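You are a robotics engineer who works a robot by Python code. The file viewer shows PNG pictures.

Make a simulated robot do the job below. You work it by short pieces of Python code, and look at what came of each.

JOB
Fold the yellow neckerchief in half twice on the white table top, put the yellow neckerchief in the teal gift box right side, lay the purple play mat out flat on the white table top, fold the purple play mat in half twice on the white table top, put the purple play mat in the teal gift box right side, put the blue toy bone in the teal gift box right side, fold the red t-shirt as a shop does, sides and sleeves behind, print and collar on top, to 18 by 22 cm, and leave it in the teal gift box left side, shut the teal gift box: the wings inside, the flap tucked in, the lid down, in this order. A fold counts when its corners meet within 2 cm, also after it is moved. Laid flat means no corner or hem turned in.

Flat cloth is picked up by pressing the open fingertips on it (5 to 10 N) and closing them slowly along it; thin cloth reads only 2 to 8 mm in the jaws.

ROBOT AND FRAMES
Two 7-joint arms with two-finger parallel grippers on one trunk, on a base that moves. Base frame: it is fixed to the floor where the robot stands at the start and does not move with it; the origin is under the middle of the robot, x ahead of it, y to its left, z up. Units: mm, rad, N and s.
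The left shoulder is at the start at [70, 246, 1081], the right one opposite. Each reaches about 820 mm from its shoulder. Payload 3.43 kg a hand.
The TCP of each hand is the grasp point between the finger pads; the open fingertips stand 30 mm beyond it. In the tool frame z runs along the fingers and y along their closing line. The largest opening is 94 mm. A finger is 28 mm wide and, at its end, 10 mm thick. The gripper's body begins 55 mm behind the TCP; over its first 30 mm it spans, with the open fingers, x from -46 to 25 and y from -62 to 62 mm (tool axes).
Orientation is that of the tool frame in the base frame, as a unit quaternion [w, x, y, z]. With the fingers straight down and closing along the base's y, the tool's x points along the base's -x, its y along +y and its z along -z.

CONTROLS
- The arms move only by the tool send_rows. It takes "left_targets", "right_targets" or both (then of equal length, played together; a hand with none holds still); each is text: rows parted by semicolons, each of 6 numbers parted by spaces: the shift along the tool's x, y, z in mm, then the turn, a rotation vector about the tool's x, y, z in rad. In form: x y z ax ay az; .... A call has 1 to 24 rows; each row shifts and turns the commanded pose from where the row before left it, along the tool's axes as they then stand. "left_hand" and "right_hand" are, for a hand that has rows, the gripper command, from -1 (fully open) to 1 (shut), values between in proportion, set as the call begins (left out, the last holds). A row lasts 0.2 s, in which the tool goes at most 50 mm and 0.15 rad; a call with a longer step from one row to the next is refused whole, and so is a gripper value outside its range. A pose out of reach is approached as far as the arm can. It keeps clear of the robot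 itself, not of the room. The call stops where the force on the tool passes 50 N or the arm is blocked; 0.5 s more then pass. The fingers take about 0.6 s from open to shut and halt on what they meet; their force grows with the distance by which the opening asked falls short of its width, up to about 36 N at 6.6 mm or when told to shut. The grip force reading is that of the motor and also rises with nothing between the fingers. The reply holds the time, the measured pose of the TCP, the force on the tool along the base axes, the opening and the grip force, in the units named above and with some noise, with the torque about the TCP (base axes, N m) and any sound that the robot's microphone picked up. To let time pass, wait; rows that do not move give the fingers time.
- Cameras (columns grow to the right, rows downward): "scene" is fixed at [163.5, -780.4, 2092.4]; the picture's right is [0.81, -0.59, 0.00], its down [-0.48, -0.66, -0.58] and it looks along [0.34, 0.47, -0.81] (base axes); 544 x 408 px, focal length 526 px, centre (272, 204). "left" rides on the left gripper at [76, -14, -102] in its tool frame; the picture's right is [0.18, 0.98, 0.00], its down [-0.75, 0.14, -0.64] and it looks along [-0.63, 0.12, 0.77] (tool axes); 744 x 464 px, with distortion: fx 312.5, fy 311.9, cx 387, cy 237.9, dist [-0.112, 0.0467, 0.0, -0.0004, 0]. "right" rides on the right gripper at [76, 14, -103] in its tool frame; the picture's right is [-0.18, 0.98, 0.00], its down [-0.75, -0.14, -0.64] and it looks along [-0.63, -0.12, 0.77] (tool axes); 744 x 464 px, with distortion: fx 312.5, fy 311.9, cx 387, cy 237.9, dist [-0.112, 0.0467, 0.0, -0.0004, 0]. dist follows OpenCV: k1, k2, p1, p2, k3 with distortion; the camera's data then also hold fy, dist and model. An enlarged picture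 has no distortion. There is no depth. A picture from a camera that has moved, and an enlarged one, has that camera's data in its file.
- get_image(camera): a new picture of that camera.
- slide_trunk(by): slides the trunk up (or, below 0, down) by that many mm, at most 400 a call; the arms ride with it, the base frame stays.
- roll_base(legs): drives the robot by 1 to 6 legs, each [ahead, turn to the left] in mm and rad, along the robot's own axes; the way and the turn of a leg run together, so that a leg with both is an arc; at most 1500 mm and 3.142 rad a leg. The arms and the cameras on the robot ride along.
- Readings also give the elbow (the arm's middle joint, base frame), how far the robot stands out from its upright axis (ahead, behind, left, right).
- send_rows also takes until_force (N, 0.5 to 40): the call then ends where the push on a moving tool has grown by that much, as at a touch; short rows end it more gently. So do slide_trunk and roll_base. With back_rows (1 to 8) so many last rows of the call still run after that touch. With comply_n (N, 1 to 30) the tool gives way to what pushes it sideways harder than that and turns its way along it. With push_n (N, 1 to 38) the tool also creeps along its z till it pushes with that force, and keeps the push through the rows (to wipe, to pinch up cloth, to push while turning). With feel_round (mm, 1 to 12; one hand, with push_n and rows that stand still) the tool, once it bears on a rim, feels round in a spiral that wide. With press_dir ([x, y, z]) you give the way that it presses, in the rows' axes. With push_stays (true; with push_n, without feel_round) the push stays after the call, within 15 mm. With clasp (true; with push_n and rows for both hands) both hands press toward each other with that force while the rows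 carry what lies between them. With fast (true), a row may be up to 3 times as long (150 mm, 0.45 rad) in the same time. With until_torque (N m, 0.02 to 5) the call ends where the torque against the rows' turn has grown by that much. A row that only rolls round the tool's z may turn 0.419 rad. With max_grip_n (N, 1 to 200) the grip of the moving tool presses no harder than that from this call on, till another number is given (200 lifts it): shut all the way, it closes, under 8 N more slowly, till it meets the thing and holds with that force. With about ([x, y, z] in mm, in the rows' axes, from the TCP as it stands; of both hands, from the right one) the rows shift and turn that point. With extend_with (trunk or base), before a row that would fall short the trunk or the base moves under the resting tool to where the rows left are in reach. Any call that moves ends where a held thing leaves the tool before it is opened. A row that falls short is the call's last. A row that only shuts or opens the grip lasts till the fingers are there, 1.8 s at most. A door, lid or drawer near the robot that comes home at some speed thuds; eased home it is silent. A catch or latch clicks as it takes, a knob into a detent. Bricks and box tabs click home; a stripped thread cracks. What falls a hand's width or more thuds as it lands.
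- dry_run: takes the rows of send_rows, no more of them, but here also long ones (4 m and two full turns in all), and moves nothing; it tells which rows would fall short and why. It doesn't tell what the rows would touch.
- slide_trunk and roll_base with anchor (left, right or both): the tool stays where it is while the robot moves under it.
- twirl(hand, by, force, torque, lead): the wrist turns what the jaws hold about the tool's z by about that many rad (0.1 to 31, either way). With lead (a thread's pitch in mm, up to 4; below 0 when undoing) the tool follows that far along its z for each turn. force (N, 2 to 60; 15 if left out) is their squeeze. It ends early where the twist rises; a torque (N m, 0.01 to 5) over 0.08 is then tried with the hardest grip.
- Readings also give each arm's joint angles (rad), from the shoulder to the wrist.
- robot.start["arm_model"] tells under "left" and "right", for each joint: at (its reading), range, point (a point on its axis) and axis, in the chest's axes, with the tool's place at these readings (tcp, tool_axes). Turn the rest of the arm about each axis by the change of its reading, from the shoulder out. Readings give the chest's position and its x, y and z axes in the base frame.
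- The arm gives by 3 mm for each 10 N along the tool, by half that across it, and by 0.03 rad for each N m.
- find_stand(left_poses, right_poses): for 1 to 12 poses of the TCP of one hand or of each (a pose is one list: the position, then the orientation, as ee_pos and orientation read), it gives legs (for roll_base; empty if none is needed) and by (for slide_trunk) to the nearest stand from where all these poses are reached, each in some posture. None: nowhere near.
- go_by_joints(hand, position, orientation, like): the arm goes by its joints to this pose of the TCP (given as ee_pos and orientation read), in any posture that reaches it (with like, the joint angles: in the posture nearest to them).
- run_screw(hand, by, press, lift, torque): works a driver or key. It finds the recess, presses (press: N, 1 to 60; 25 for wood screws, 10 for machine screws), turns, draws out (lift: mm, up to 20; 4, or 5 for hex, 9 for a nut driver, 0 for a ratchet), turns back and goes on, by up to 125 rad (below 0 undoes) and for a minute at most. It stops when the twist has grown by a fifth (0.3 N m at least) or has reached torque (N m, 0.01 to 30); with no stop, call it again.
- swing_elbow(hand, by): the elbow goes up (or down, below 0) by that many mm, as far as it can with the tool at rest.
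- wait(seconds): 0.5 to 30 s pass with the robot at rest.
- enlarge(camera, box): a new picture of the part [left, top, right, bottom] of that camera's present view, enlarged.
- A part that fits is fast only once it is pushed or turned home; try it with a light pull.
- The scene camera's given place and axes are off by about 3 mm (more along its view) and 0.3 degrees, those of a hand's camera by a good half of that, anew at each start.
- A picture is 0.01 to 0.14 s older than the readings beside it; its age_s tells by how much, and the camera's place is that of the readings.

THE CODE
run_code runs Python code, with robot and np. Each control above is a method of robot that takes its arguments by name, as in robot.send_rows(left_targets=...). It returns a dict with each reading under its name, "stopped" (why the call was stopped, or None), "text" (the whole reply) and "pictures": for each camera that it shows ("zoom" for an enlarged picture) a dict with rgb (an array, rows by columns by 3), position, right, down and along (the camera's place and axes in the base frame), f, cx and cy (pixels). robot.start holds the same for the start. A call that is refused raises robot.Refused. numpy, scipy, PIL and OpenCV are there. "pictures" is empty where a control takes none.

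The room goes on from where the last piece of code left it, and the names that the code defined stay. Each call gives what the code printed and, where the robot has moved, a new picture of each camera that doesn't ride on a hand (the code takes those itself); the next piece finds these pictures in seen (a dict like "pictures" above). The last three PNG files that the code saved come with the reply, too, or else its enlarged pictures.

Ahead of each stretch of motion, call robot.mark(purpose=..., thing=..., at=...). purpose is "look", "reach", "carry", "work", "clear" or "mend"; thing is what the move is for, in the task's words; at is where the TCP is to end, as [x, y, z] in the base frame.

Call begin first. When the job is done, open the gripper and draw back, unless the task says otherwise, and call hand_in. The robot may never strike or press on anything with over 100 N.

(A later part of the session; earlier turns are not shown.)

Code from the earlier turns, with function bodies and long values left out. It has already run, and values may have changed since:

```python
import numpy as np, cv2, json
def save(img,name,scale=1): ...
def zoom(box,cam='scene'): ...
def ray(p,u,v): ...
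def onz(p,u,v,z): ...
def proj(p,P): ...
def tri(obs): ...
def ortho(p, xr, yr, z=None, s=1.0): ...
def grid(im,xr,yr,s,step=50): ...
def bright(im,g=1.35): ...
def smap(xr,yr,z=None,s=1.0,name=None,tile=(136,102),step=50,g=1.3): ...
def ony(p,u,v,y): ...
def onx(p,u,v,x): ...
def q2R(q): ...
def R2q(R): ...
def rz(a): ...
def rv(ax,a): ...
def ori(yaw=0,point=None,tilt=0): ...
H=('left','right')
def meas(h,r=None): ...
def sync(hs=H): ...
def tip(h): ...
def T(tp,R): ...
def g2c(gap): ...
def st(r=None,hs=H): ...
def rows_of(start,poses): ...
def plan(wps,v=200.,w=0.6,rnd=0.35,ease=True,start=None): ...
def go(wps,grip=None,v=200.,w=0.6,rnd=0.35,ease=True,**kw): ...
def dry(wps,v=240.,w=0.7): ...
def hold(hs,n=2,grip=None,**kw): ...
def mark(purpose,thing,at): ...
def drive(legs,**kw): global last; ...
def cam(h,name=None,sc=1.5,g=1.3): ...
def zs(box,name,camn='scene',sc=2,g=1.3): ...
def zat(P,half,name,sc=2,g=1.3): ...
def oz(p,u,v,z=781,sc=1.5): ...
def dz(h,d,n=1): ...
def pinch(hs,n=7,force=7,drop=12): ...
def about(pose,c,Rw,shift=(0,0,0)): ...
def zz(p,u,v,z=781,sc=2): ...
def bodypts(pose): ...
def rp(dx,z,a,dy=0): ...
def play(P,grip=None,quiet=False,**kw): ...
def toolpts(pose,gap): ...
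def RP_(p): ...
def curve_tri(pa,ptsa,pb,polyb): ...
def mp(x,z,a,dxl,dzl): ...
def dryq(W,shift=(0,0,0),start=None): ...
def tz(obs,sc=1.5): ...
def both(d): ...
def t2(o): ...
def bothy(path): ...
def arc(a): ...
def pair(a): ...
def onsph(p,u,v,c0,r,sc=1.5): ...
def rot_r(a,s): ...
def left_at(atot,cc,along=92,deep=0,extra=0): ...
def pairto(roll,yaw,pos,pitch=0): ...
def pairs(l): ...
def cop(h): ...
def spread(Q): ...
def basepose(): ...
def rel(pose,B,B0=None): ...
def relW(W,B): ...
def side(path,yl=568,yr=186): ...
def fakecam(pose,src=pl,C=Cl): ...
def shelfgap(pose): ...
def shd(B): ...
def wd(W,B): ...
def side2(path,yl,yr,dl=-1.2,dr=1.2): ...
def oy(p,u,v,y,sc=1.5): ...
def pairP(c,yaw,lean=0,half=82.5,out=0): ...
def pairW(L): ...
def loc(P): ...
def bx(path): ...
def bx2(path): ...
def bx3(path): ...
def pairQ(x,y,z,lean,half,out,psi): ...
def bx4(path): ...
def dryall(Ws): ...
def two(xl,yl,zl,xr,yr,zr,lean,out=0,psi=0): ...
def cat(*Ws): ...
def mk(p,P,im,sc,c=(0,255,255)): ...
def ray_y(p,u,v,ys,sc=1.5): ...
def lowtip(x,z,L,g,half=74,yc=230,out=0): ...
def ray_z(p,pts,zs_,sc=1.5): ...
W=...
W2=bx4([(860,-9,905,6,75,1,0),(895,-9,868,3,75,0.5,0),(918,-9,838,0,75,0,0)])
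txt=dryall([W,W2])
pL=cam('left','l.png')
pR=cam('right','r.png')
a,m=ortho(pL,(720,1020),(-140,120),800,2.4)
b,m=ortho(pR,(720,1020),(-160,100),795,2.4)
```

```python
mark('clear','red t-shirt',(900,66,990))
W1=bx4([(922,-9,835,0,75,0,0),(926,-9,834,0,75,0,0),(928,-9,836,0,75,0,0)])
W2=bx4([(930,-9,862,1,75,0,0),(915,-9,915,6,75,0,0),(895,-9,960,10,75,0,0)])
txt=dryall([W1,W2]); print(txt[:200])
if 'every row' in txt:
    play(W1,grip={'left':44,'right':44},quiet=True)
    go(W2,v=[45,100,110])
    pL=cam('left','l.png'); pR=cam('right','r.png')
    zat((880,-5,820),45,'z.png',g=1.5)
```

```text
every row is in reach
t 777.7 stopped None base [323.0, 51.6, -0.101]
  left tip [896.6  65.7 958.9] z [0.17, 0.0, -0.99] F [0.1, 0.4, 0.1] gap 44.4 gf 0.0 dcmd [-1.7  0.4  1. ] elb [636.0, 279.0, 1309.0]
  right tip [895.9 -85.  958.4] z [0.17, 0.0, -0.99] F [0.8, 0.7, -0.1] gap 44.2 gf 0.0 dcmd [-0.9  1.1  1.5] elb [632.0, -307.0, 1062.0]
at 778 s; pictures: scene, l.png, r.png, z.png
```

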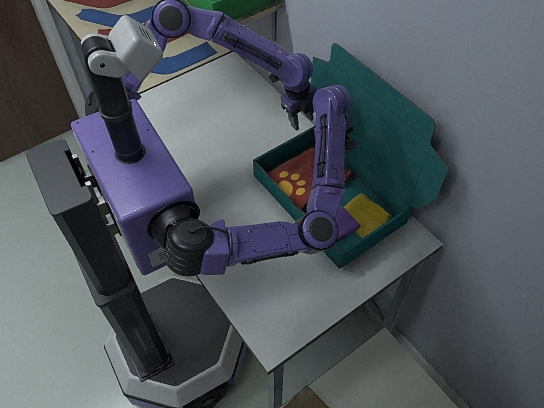

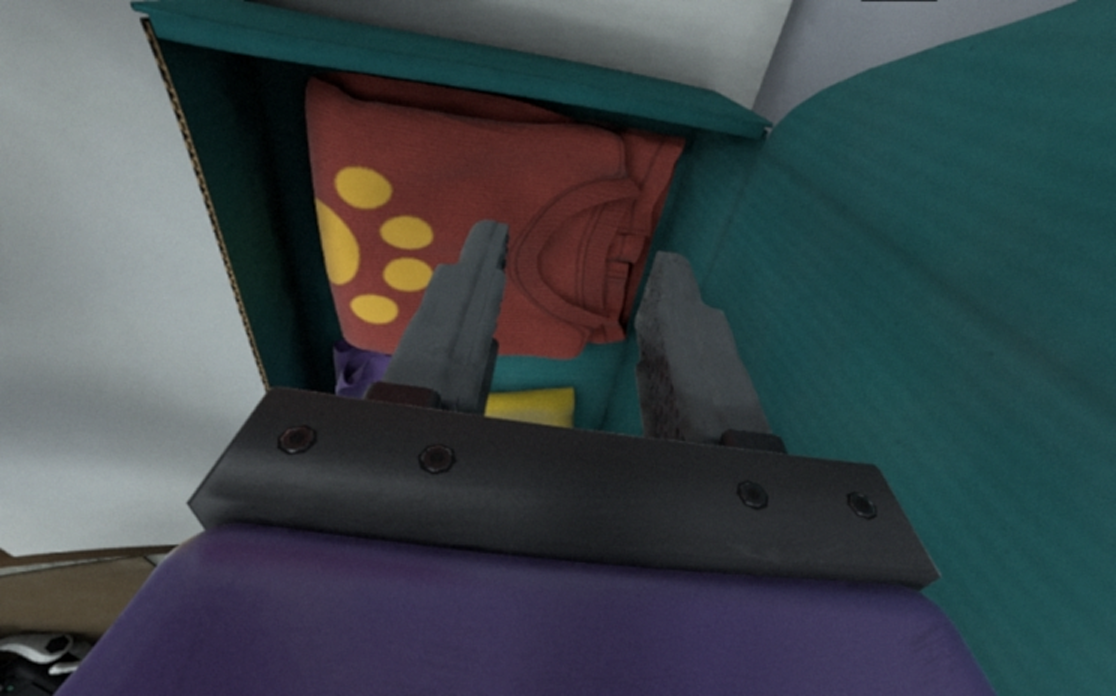

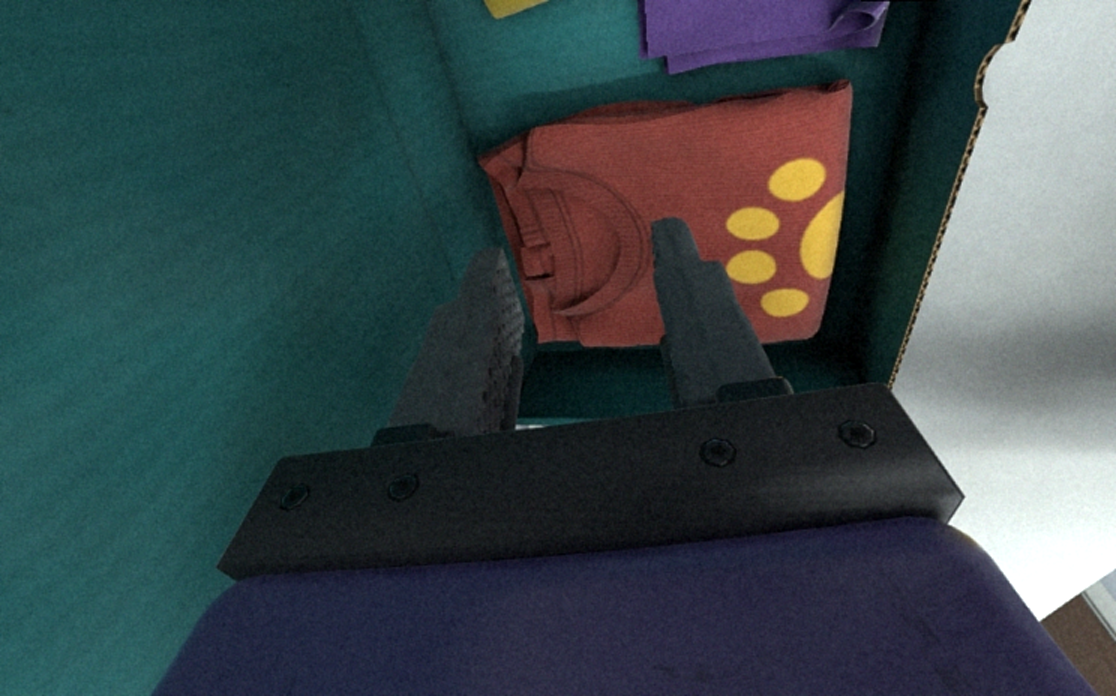

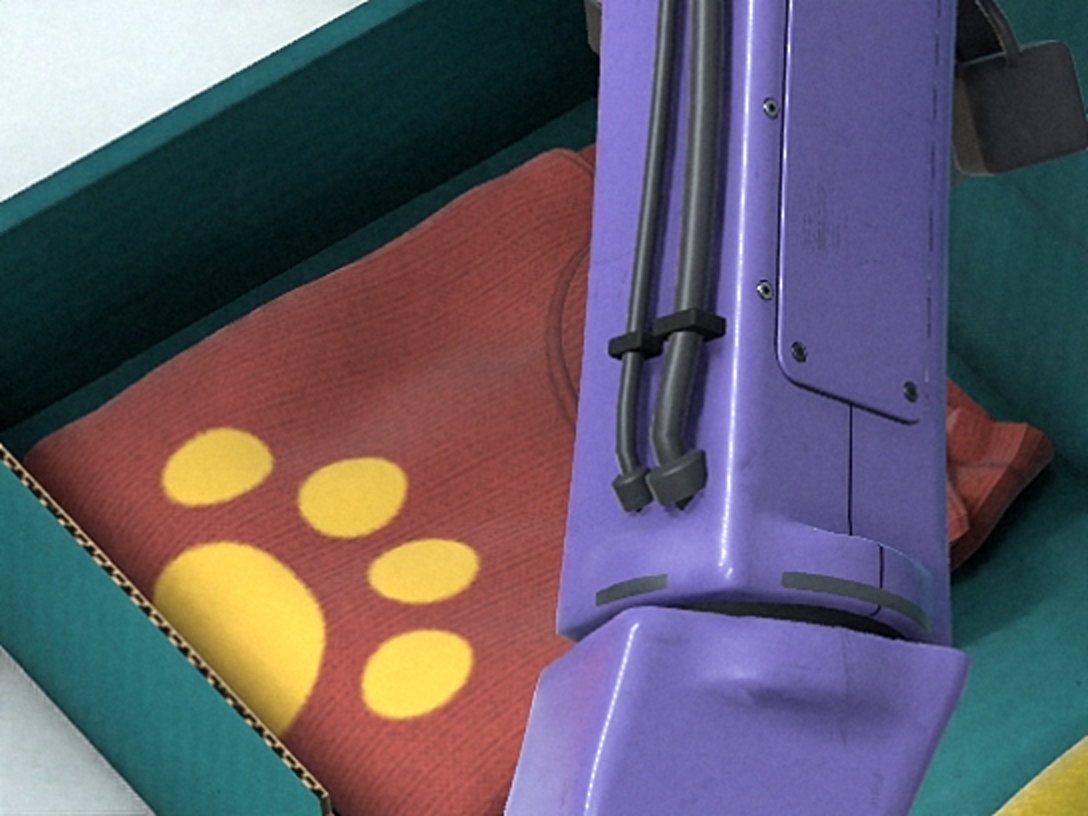

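```python
zl=zs([180,30,480,260],'zl.png',camn='left',sc=1.6,g=1.7)
zr=zs([300,30,590,250],'zr.png',camn='right',sc=1.6,g=1.9)
a,m=ortho(zl,(730,1020),(-130,110),800,2.8); b,m=ortho(zr,(730,1020),(-130,110),800,2.8)
save(np.hstack([grid(bright(a,1.7),(730,1020),(-130,110),2.8,20),grid(bright(b,1.9),(730,1020),(-130,110),2.8,20)]),'a.png')
```

```text
at 778 s; pictures: zl.png, zr.png, a.png
```

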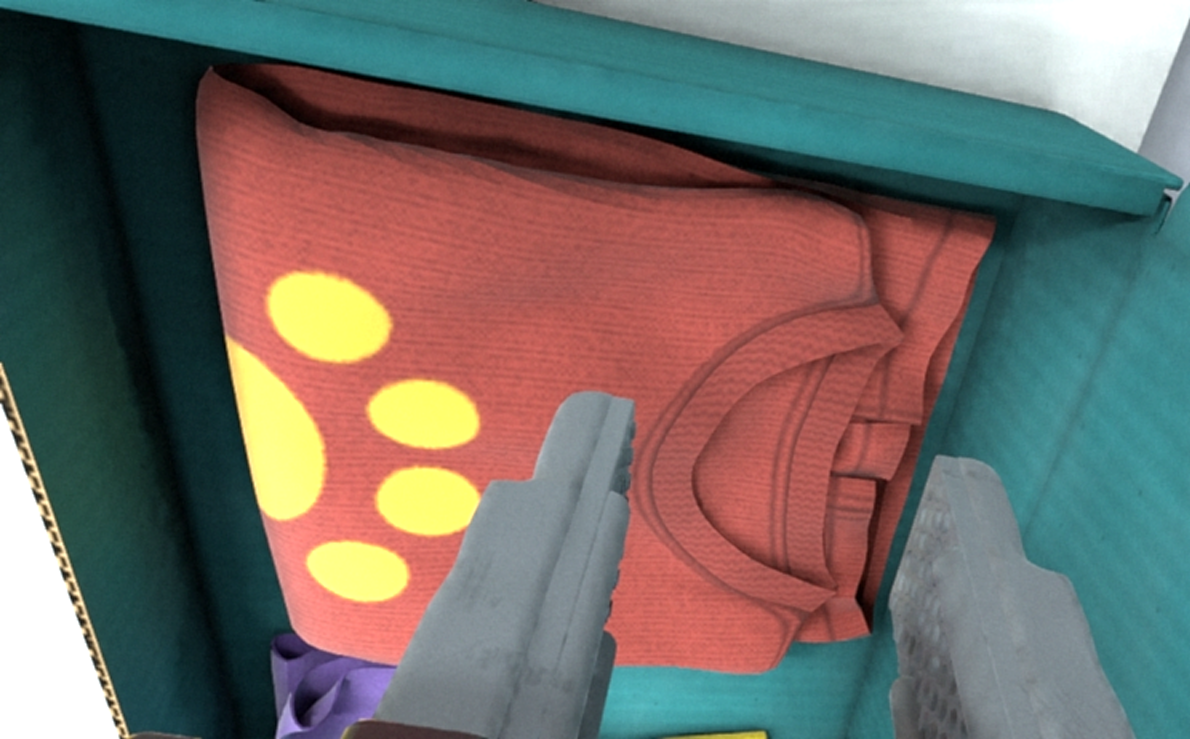

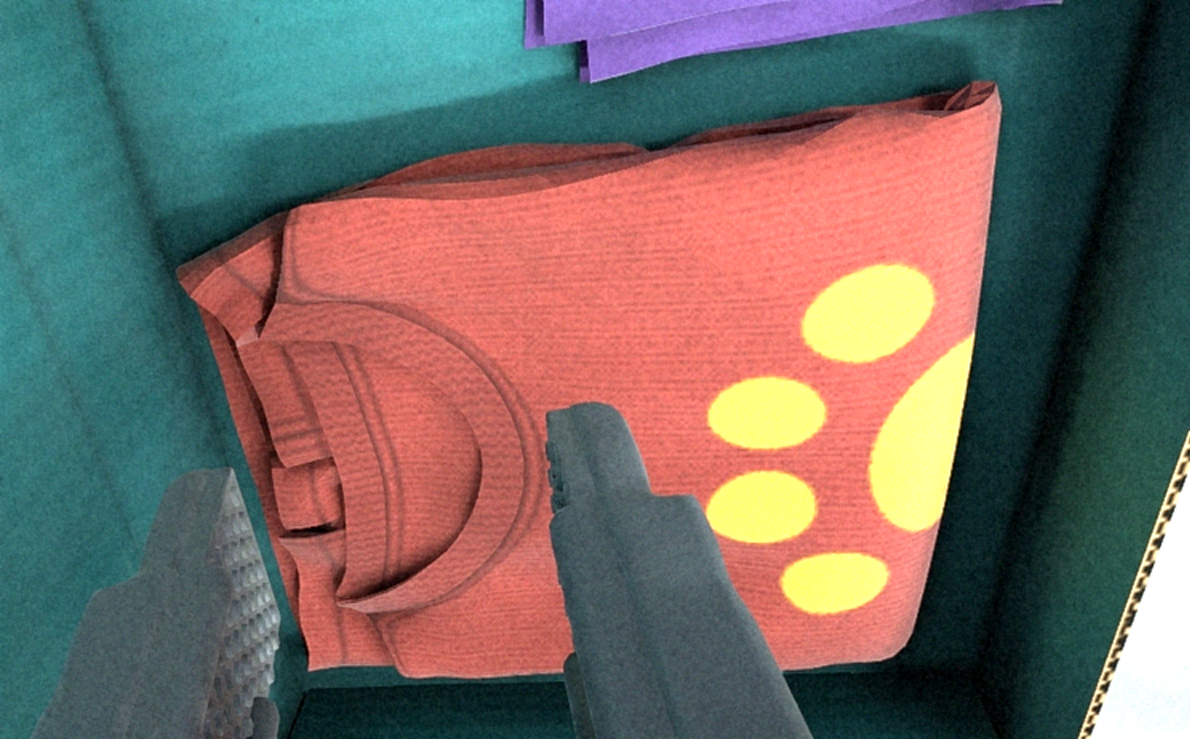

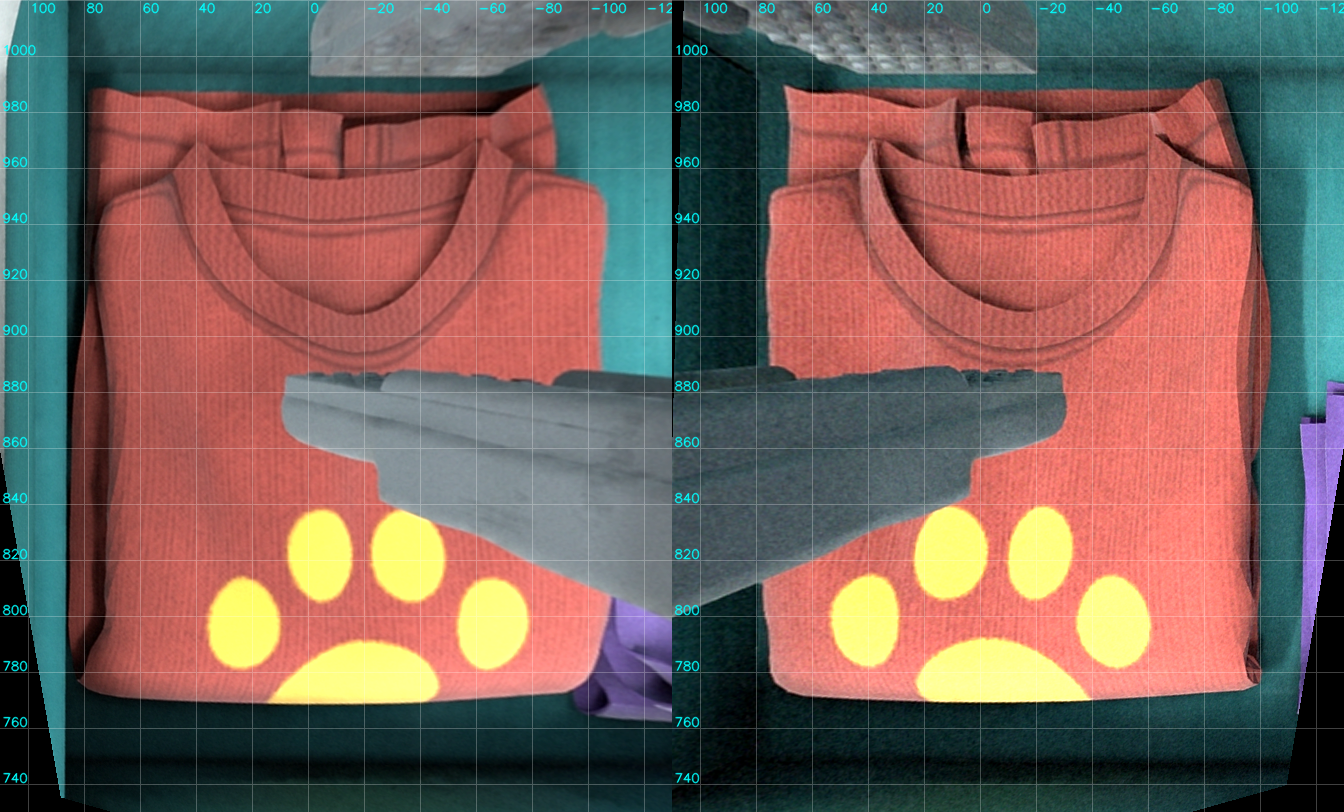

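```python
for n,a,b in [('neck L',(905,335),(337,602)),('neck R',(836,592),(240,345)),('shoulder L',(860,212),(402,672)),('shoulder R',(770,670),(288,212)),
              ('hem L',(996,216),(310,670)),('hem R',(870,634),(177,270)),('toe1',(329,317),(834,582)),('toe2',(423,414),(762,506)),('toe3',(428,500),(767,413)),('toe4',(358,571),(868,313)),('collar front',(692,480),(482,465))]:
    print(n,t2([(zl,*a,1.6),(zr,*b,1.6)]))
print('fold corners',[oz(zl,213,68,z,1.6) for z in (795,802)],[oz(zr,995,83,z,1.6) for z in (795,802)])
print('left bulge',[oz(zl,600,127,z,1.6) for z in (788,794)],'right bulge',[oz(zr,520,145,z,1.6) for z in (788,794)])
```

```text
neck L (array([970.7,  39.1, 797.9]), [0.0, 0.0])
neck R (array([973.6, -62.1, 802.5]), [3.6, 3.6])
shoulder L (array([949.2,  73.1, 798.4]), [2.7, 2.7])
shoulder R (array([950.1, -97.8, 807.7]), [0.7, 0.7])
hem L (array([992.3,  76.7, 791. ]), [0.3, 0.3])
hem R (array([991.6, -84.6, 797.9]), [0.6, 0.6])
toe1 (array([801.1,  29.9, 815.4]), [0.4, 0.4])
toe2 (array([823.5,   2.4, 812.5]), [0.3, 0.3])
toe3 (array([823.6, -27.4, 812.1]), [0.4, 0.4])
toe4 (array([800.9, -54.2, 815.5]), [0.2, 0.2])
collar front (array([907.6, -15.9, 805.8]), [0.3, 0.3])
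fold corners [array([776.2,  81.2, 795. ]), array([778.2,  82.6, 802. ])] [array([774.6, -98.2, 795. ]), array([776.7, -99.8, 802. ])]
left bulge [array([870.6,  81.6, 788. ]), array([870.4,  82.8, 794. ])] right bulge [array([ 888.4, -100.5,  788. ]), array([ 887.9, -101.8,  794. ])]
at 778 s; pictures: none, as the robot has not moved
```

```python
p1=zs([300,30,460,150],'z1.png',g=1.7)
p2=zs([345,110,465,200],'z2.png',g=1.7)
p3=zs([322,180,422,255],'z3.png',g=1.5)
```

```text
at 778 s; pictures: z1.png, z2.png, z3.png
```

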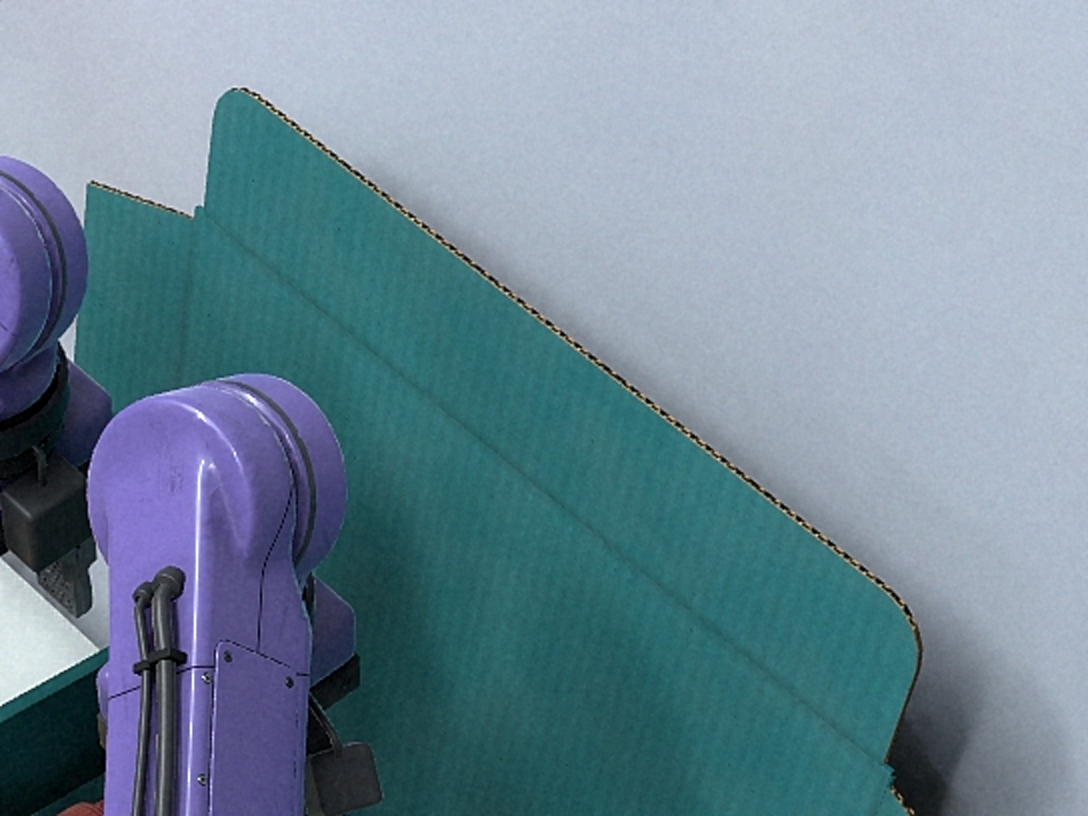

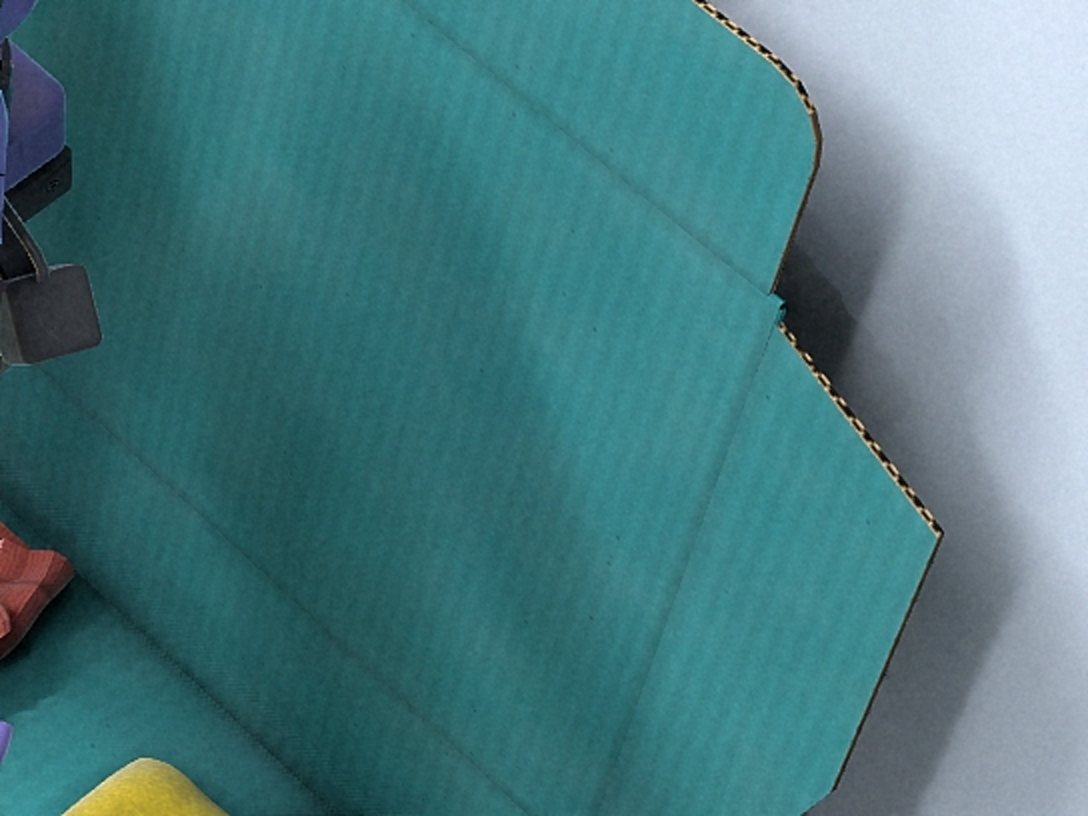

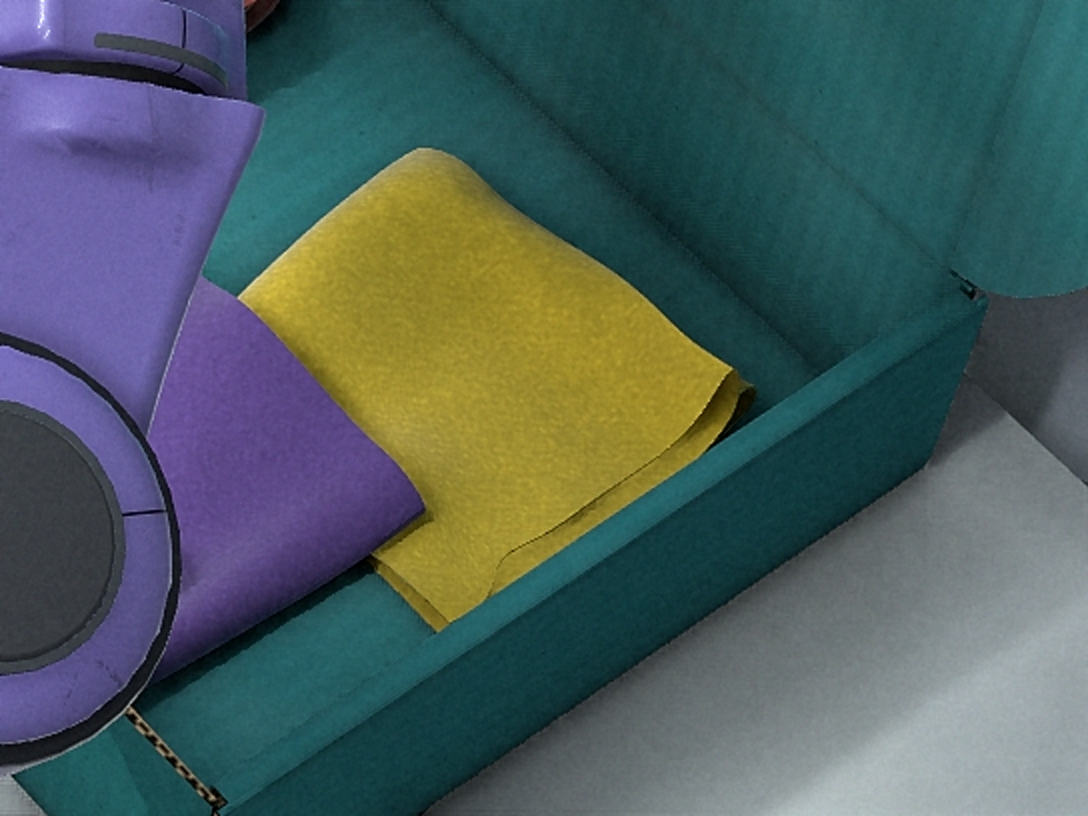

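```python
def ray_x(p,u,v,x,sc=2):
    C=np.array(p['position']); b=oz(p,u,v,700,sc); d=b-C
    return C+d*(x-C[0])/d[0]
for n,p,u,v in [('L wing top',p1,91,183),('L lid corner',p1,199,208),('flap TL',p1,240,89),('R lid corner',p1,890,768),('R lid corner2',p2,780,298),('R wing root top',p2,779,323),('R wing top',p2,941,535),('R wing low',p2,836,790),('R hinge',p3,951,272),('R rim back',p3,984,300),('R rim front',p3,222,812)]:
    print(n,[np.round(ray_x(p,u,v,x),1).tolist() for x in (995,1002)])
print('hinge L',t2([(zl,1166,200,1.6),(pR,519,424,1.5)]), ray_x(zl,1160,218,1002,1.6), oz(zl,1180,180,858,1.6))
HX,HZ=1002.5,861.; YC={'left':93.,'right':-295.}; SG={'left':1,'right':-1}
def lidax(al):
    a=np.radians(al); return np.array([-np.cos(a),0,np.sin(a)]),np.array([-np.sin(a),0,-np.cos(a)])
def wingpose(h,al,phi,s=205,d=42,beta=15,back=0,ph=None):
    es,en=lidax(al); eo=np.array([0,SG[h],0.]); w=lambda f: np.cos(np.radians(f))*eo+np.sin(np.radians(f))*en
    if ph is None: ph=phi
    b=np.radians(beta); z=-np.cos(b)*es-np.sin(b)*w(ph); x=np.cos(b)*w(ph)-np.sin(b)*es
    R=np.c_[x,np.cross(z,x),z]
    return T(np.array([HX,YC[h],HZ])+s*es+d*w(phi)-back*z,R)
def wings(L): return {h:[wingpose(h,*a[:2],**(a[2] if len(a)>2 else {})) for a in L] for h in H}
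BW=[332,51,2.5]
Wpre=cat({'left':[T((900,120,1060),ori(-70,(1,0),12))],'right':[T((890,-250,1060),ori(70,(1,0),12))]},wings([(90,35,dict(back=70))]))
Wf=wings([(90,15,dict(ph=35)),(90,35),(80,70),(70,100),(45,100),(20,100)])
print(dryall([relW(Wpre,BW),relW(Wf,BW)])[:500])
for h in H: print(h,[round(max(q[0] for q in bodypts(p))) for p in Wpre[h]+Wf[h]],[round(min(q[2] for q in bodypts(p))) for p in Wf[h]])
print([round(shelfgap(q)) for q in Wpre['left']+Wf['left']])
```

```text
L wing top [[995.0, 157.4, 1097.8], [1002.0, 165.2, 1089.4]]
L lid corner [[995.0, 89.1, 1129.0], [1002.0, 96.4, 1120.9]]
flap TL [[995.0, 73.2, 1197.8], [1002.0, 80.4, 1190.3]]
R lid corner [[995.0, -300.6, 1132.7], [1002.0, -296.5, 1124.6]]
R lid corner2 [[995.0, -300.9, 1133.2], [1002.0, -296.9, 1125.1]]
R wing root top [[995.0, -303.2, 1125.2], [1002.0, -299.2, 1117.1]]
R wing top [[995.0, -371.0, 1101.2], [1002.0, -367.5, 1092.8]]
R wing low [[995.0, -372.0, 987.0], [1002.0, -368.6, 977.7]]
R hinge [[995.0, -303.4, 874.5], [1002.0, -299.4, 864.3]]
R rim back [[995.0, -315.3, 875.3], [1002.0, -311.3, 865.1]]
R rim front [[995.0, -102.8, 317.8], [1002.0, -97.1, 302.8]]
hinge L (array([999.9, 101.9, 861.4]), [1.7, 1.7]) [1002.    97.8  861.9] [1005.5  105.9  858. ]
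right hand would fall short: row 7, 8 (row 7: joint 4 at its end (1 is at the shoulder); short by 8.0 mm and 0.035 rad; another posture of the arm reaches the last pose; with extend_with the robot looks for a place from which the rows are in reach)
left [955, 1032, 1055, 1042, 953, 892, 785, 719] [1142, 1142, 1119, 1080, 949, 801]
right [945, 1032, 1055, 1042, 953, 892, 785, 719] [1142, 1142, 1119, 1080, 949, 801]
[156, 108, 117, 123, 195, 229, 236, 296]
at 778 s; pictures: scene
```

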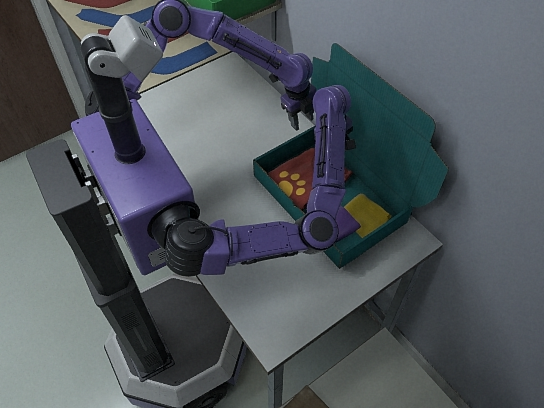

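```python
HX,HZ=1003.,861.; YC={'left':94.,'right':-297.}
def wapp(h,dx,dz_,al=65,phi=5):
    R=wingpose(h,al,phi)[1]; return T((HX+dx,YC[h]+SG[h]*42,HZ+205+dz_),R)
Wpre={'left':[T((905,105,1050),ori(-88,(1,0),18)),T((945,135,1135),wingpose('left',65,5)[1]),wapp('left',-10,62)],
      'right':[T((900,-220,1050),ori(88,(1,0),18)),T((940,-335,1135),wingpose('right',65,5)[1]),wapp('right',-10,62)]}
Win={h:[wapp(h,0,0)] for h in H}
Wf=wings([(70,8),(66,50),(62,100),(45,100),(32,100),(20,100)])
txt=dryall([Wpre,Win,Wf]); print(txt[:500])
for h in H: print(h,[round(max(q[0] for q in bodypts(p))) for p in Wpre[h]+Win[h]+Wf[h]],[round(min(q[2] for q in bodypts(p))) for p in Wf[h]])
print([round(shelfgap(q)) for q in Wpre['left']+Win['left']+Wf['left']])
# clearance of the hand's body from the lid and flap on the way
for h in H:
    Pp=plan({h:Wpre[h]},150,0.6)[h]; m=1e9
    for q in Pp:
        pts=np.vstack([bodypts(q),toolpts(q,44)])
        for a in pts:
            if (-300<a[1]<97 and a[2]<1200) or (-368<a[1]<166 and a[2]<1120): m=min(m,992-a[0])
    print(h,'gap to lid',round(m))
```

```text
every row is in reach
left [939, 965, 1013, 1023, 956, 904, 855, 786, 745, 719] [1100, 1070, 1042, 949, 873, 801]
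right [934, 960, 1013, 1023, 956, 904, 855, 786, 745, 719] [1100, 1070, 1042, 949, 873, 801]
[176, 108, 107, 107, 106, 150, 228, 235, 260, 295]
left gap to lid 18
right gap to lid 18
at 778 s; pictures: scene
```

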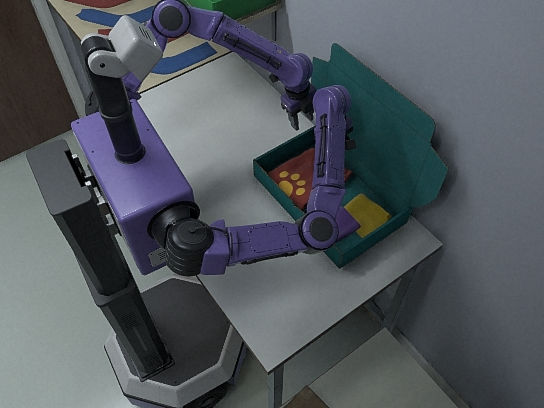

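```python
mark('reach','teal gift box',Wpre['left'][-1][0])
go({h:Wpre[h][:1] for h in H},v=150)
pR=cam('right'); zr=zs([280,20,600,260],'zr.png',camn='right',sc=1.6,g=1.8)
b,m=ortho(pR,(730,1020),(-320,-60),790,3.2); save(grid(bright(b,1.8),(730,1020),(-320,-60),3.2,20),'b.png')
```

```text
t 779.6 stopped None base [323.0, 51.6, -0.101]
  left tip [ 906.5  104.1 1048.6] z [0.31, 0.0, -0.95] F [-0.8, 0.2, 0.6] gap 44.4 gf 0.1 dcmd [-1.6  1.   1.3] elb [592.0, 312.0, 1350.0]
  right tip [ 901.8 -221.7 1048.6] z [0.31, 0.0, -0.95] F [0.8, 1.4, 0.7] gap 44.2 gf 0.0 dcmd [-1.9  1.8  1.4] elb [586.0, -392.0, 1109.0]
at 780 s; pictures: scene, zr.png, b.png
```

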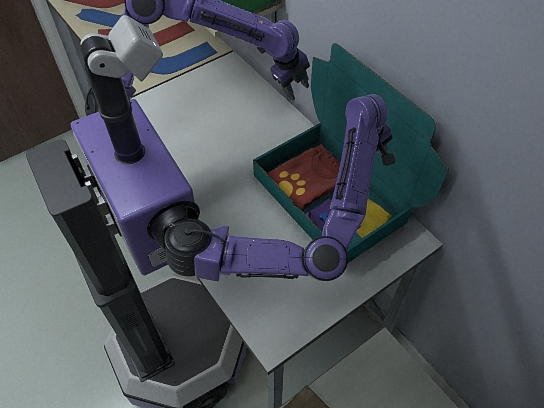

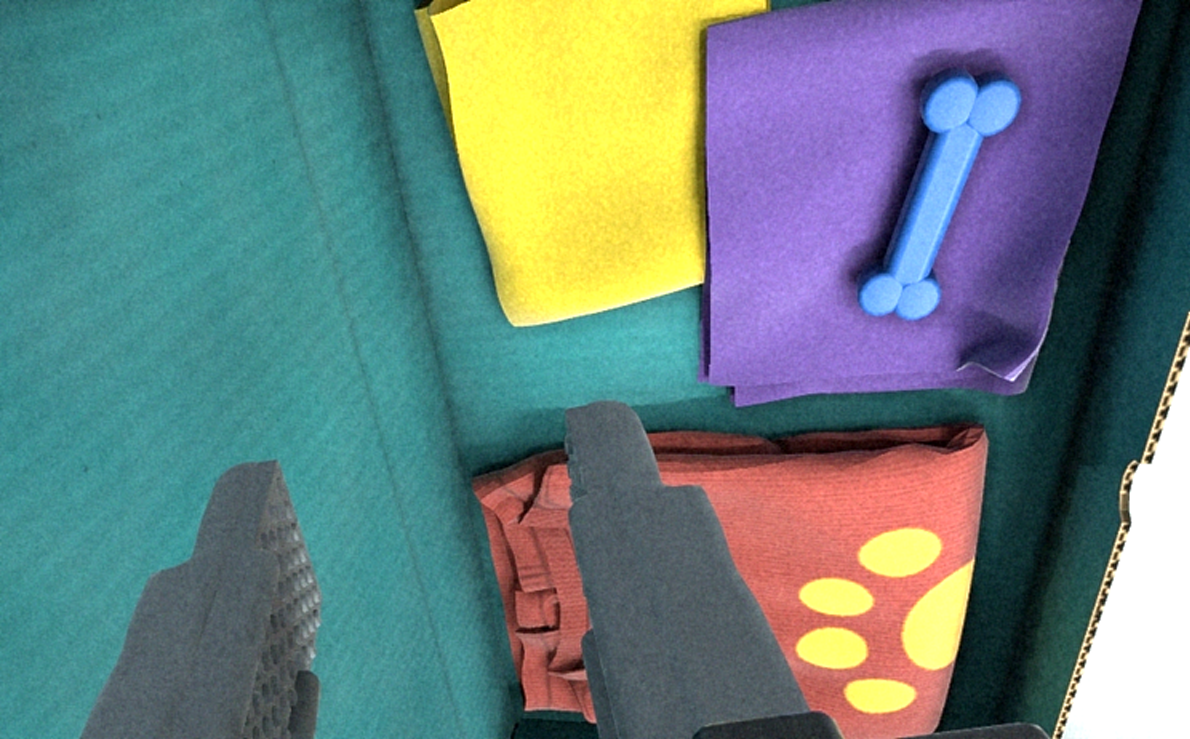

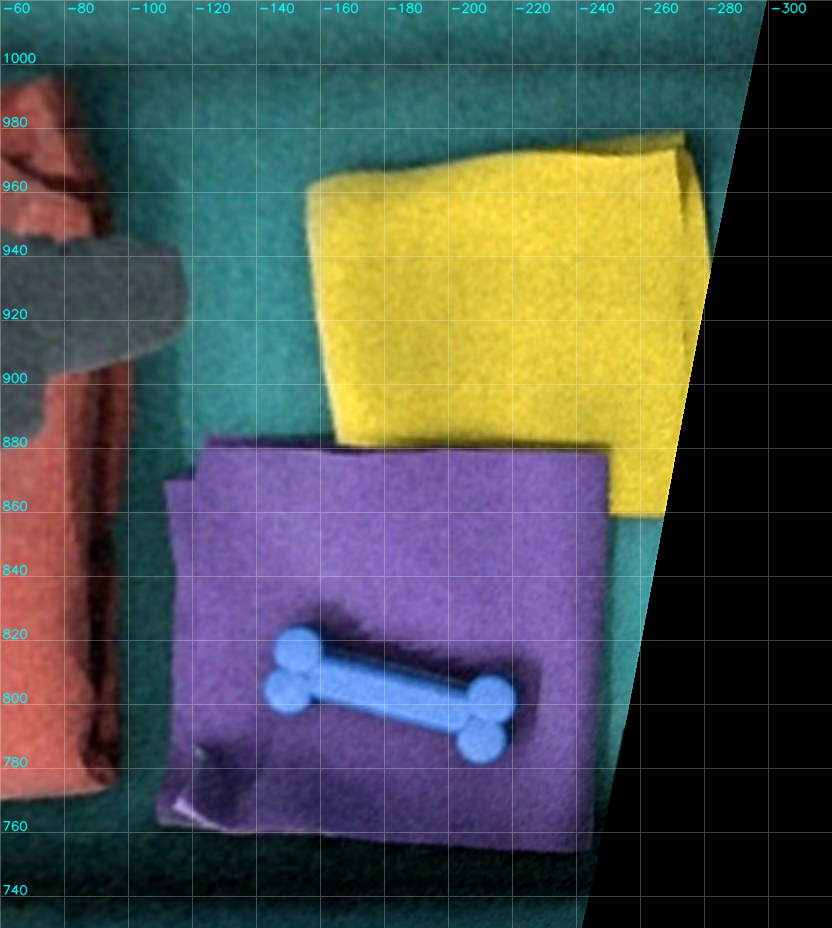

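```python
def zcam(h,P,half,name,sc=1.5,g=1.8):
    p=cam(h); u,v=proj(p,np.array(P,float)); hw=half; hh=half*0.62
    u=min(max(u,hw),744-hw); v=min(max(v,hh),464-hh)
    return zs([int(u-hw),int(v-hh),int(u+hw),int(v+hh)],name,camn=h,sc=sc,g=g)
mr=zcam('right',(876,-118,788),30,'mr.png')
ml=zcam('left',(876,-118,788),30,'ml.png')
ms=zat((876,-118,788),12,'ms.png',g=1.8)
```

```text
at 780 s; pictures: mr.png, ml.png, ms.png
```

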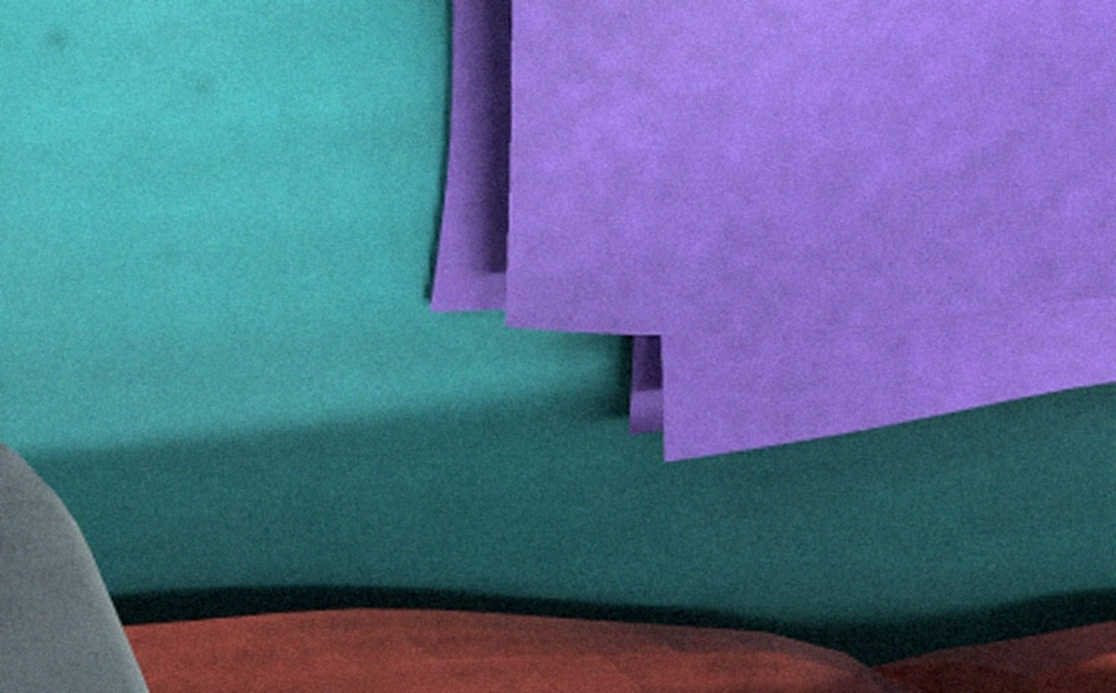

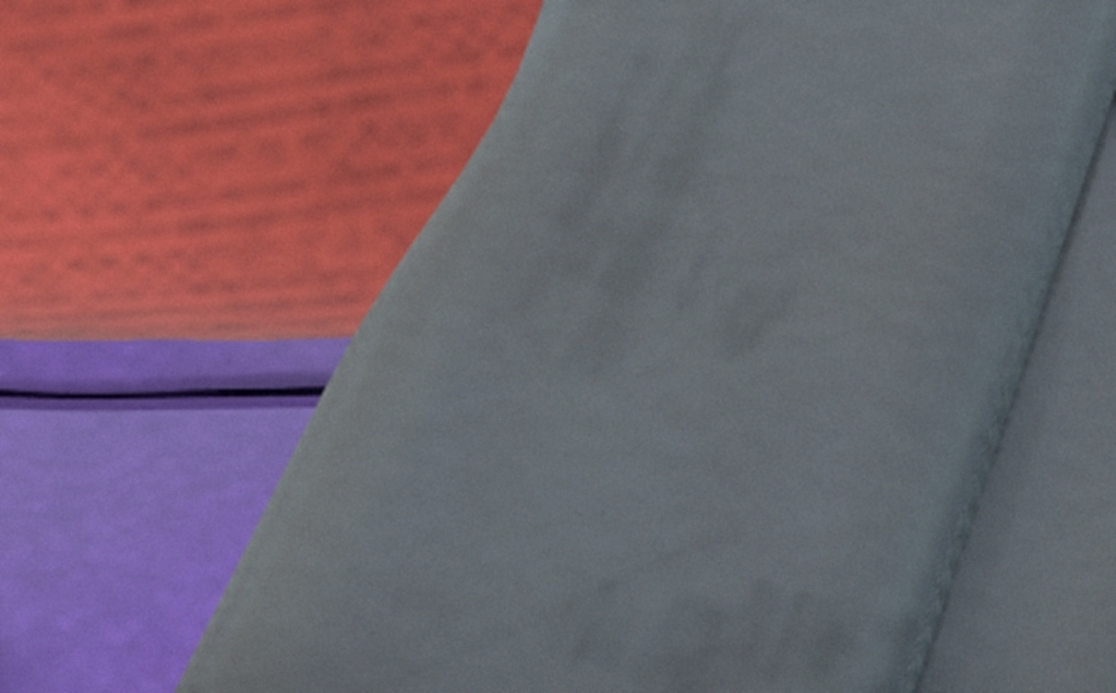

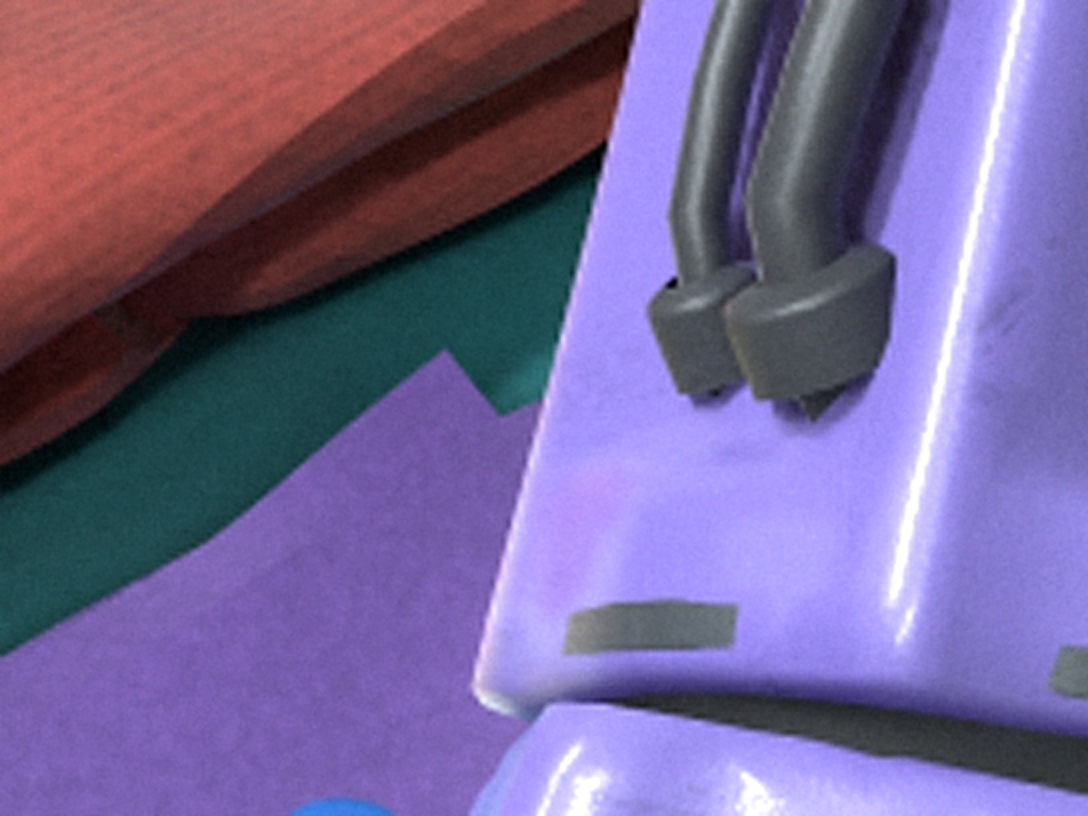

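```python
import inspect
pts=[oz(mr,432,311,786,1.5),oz(mr,631,434,786,1.5),oz(mr,507,327,790,1.5),oz(mr,666,462,790,1.5)]
print(np.round(pts,1))
pts=np.array(pts)
print(np.round(np.linalg.norm(pts[:,None]-pts[None],axis=2),1))
```

```text
[[ 885.1 -121.6  786. ]
 [ 871.7 -111.1  786. ]
 [ 879.7 -121.8  790. ]
 [ 869.1 -110.8  790. ]]
[[ 0.  17.   6.8 19.8]
 [17.   0.  13.9  4.8]
 [ 6.8 13.9  0.  15.3]
 [19.8  4.8 15.3  0. ]]
at 780 s; pictures: none, as the robot has not moved
```

```python
mr2=zcam('right',(877,-116,788),30,'mr2.png',sc=1.5,g=2.0)
ml2=zcam('left',(877,-116,788),30,'ml2.png',sc=1.5,g=2.0)
ms2=zat((877,-116,788),22,'ms2.png',sc=2,g=1.8)
for p in (mr2,ml2,ms2): print(p['position'],p['f'],p['rgb'].shape)
```

```text
[ 845.9 -297.9 1170.3] 3529.3 (462, 744, 3)
[ 850.   179.2 1169.5] 3728.8 (462, 744, 3)
[ 163.5 -780.4 2092.4] 6500.5 (408, 544, 3)
at 780 s; pictures: mr2.png, ml2.png, ms2.png
```

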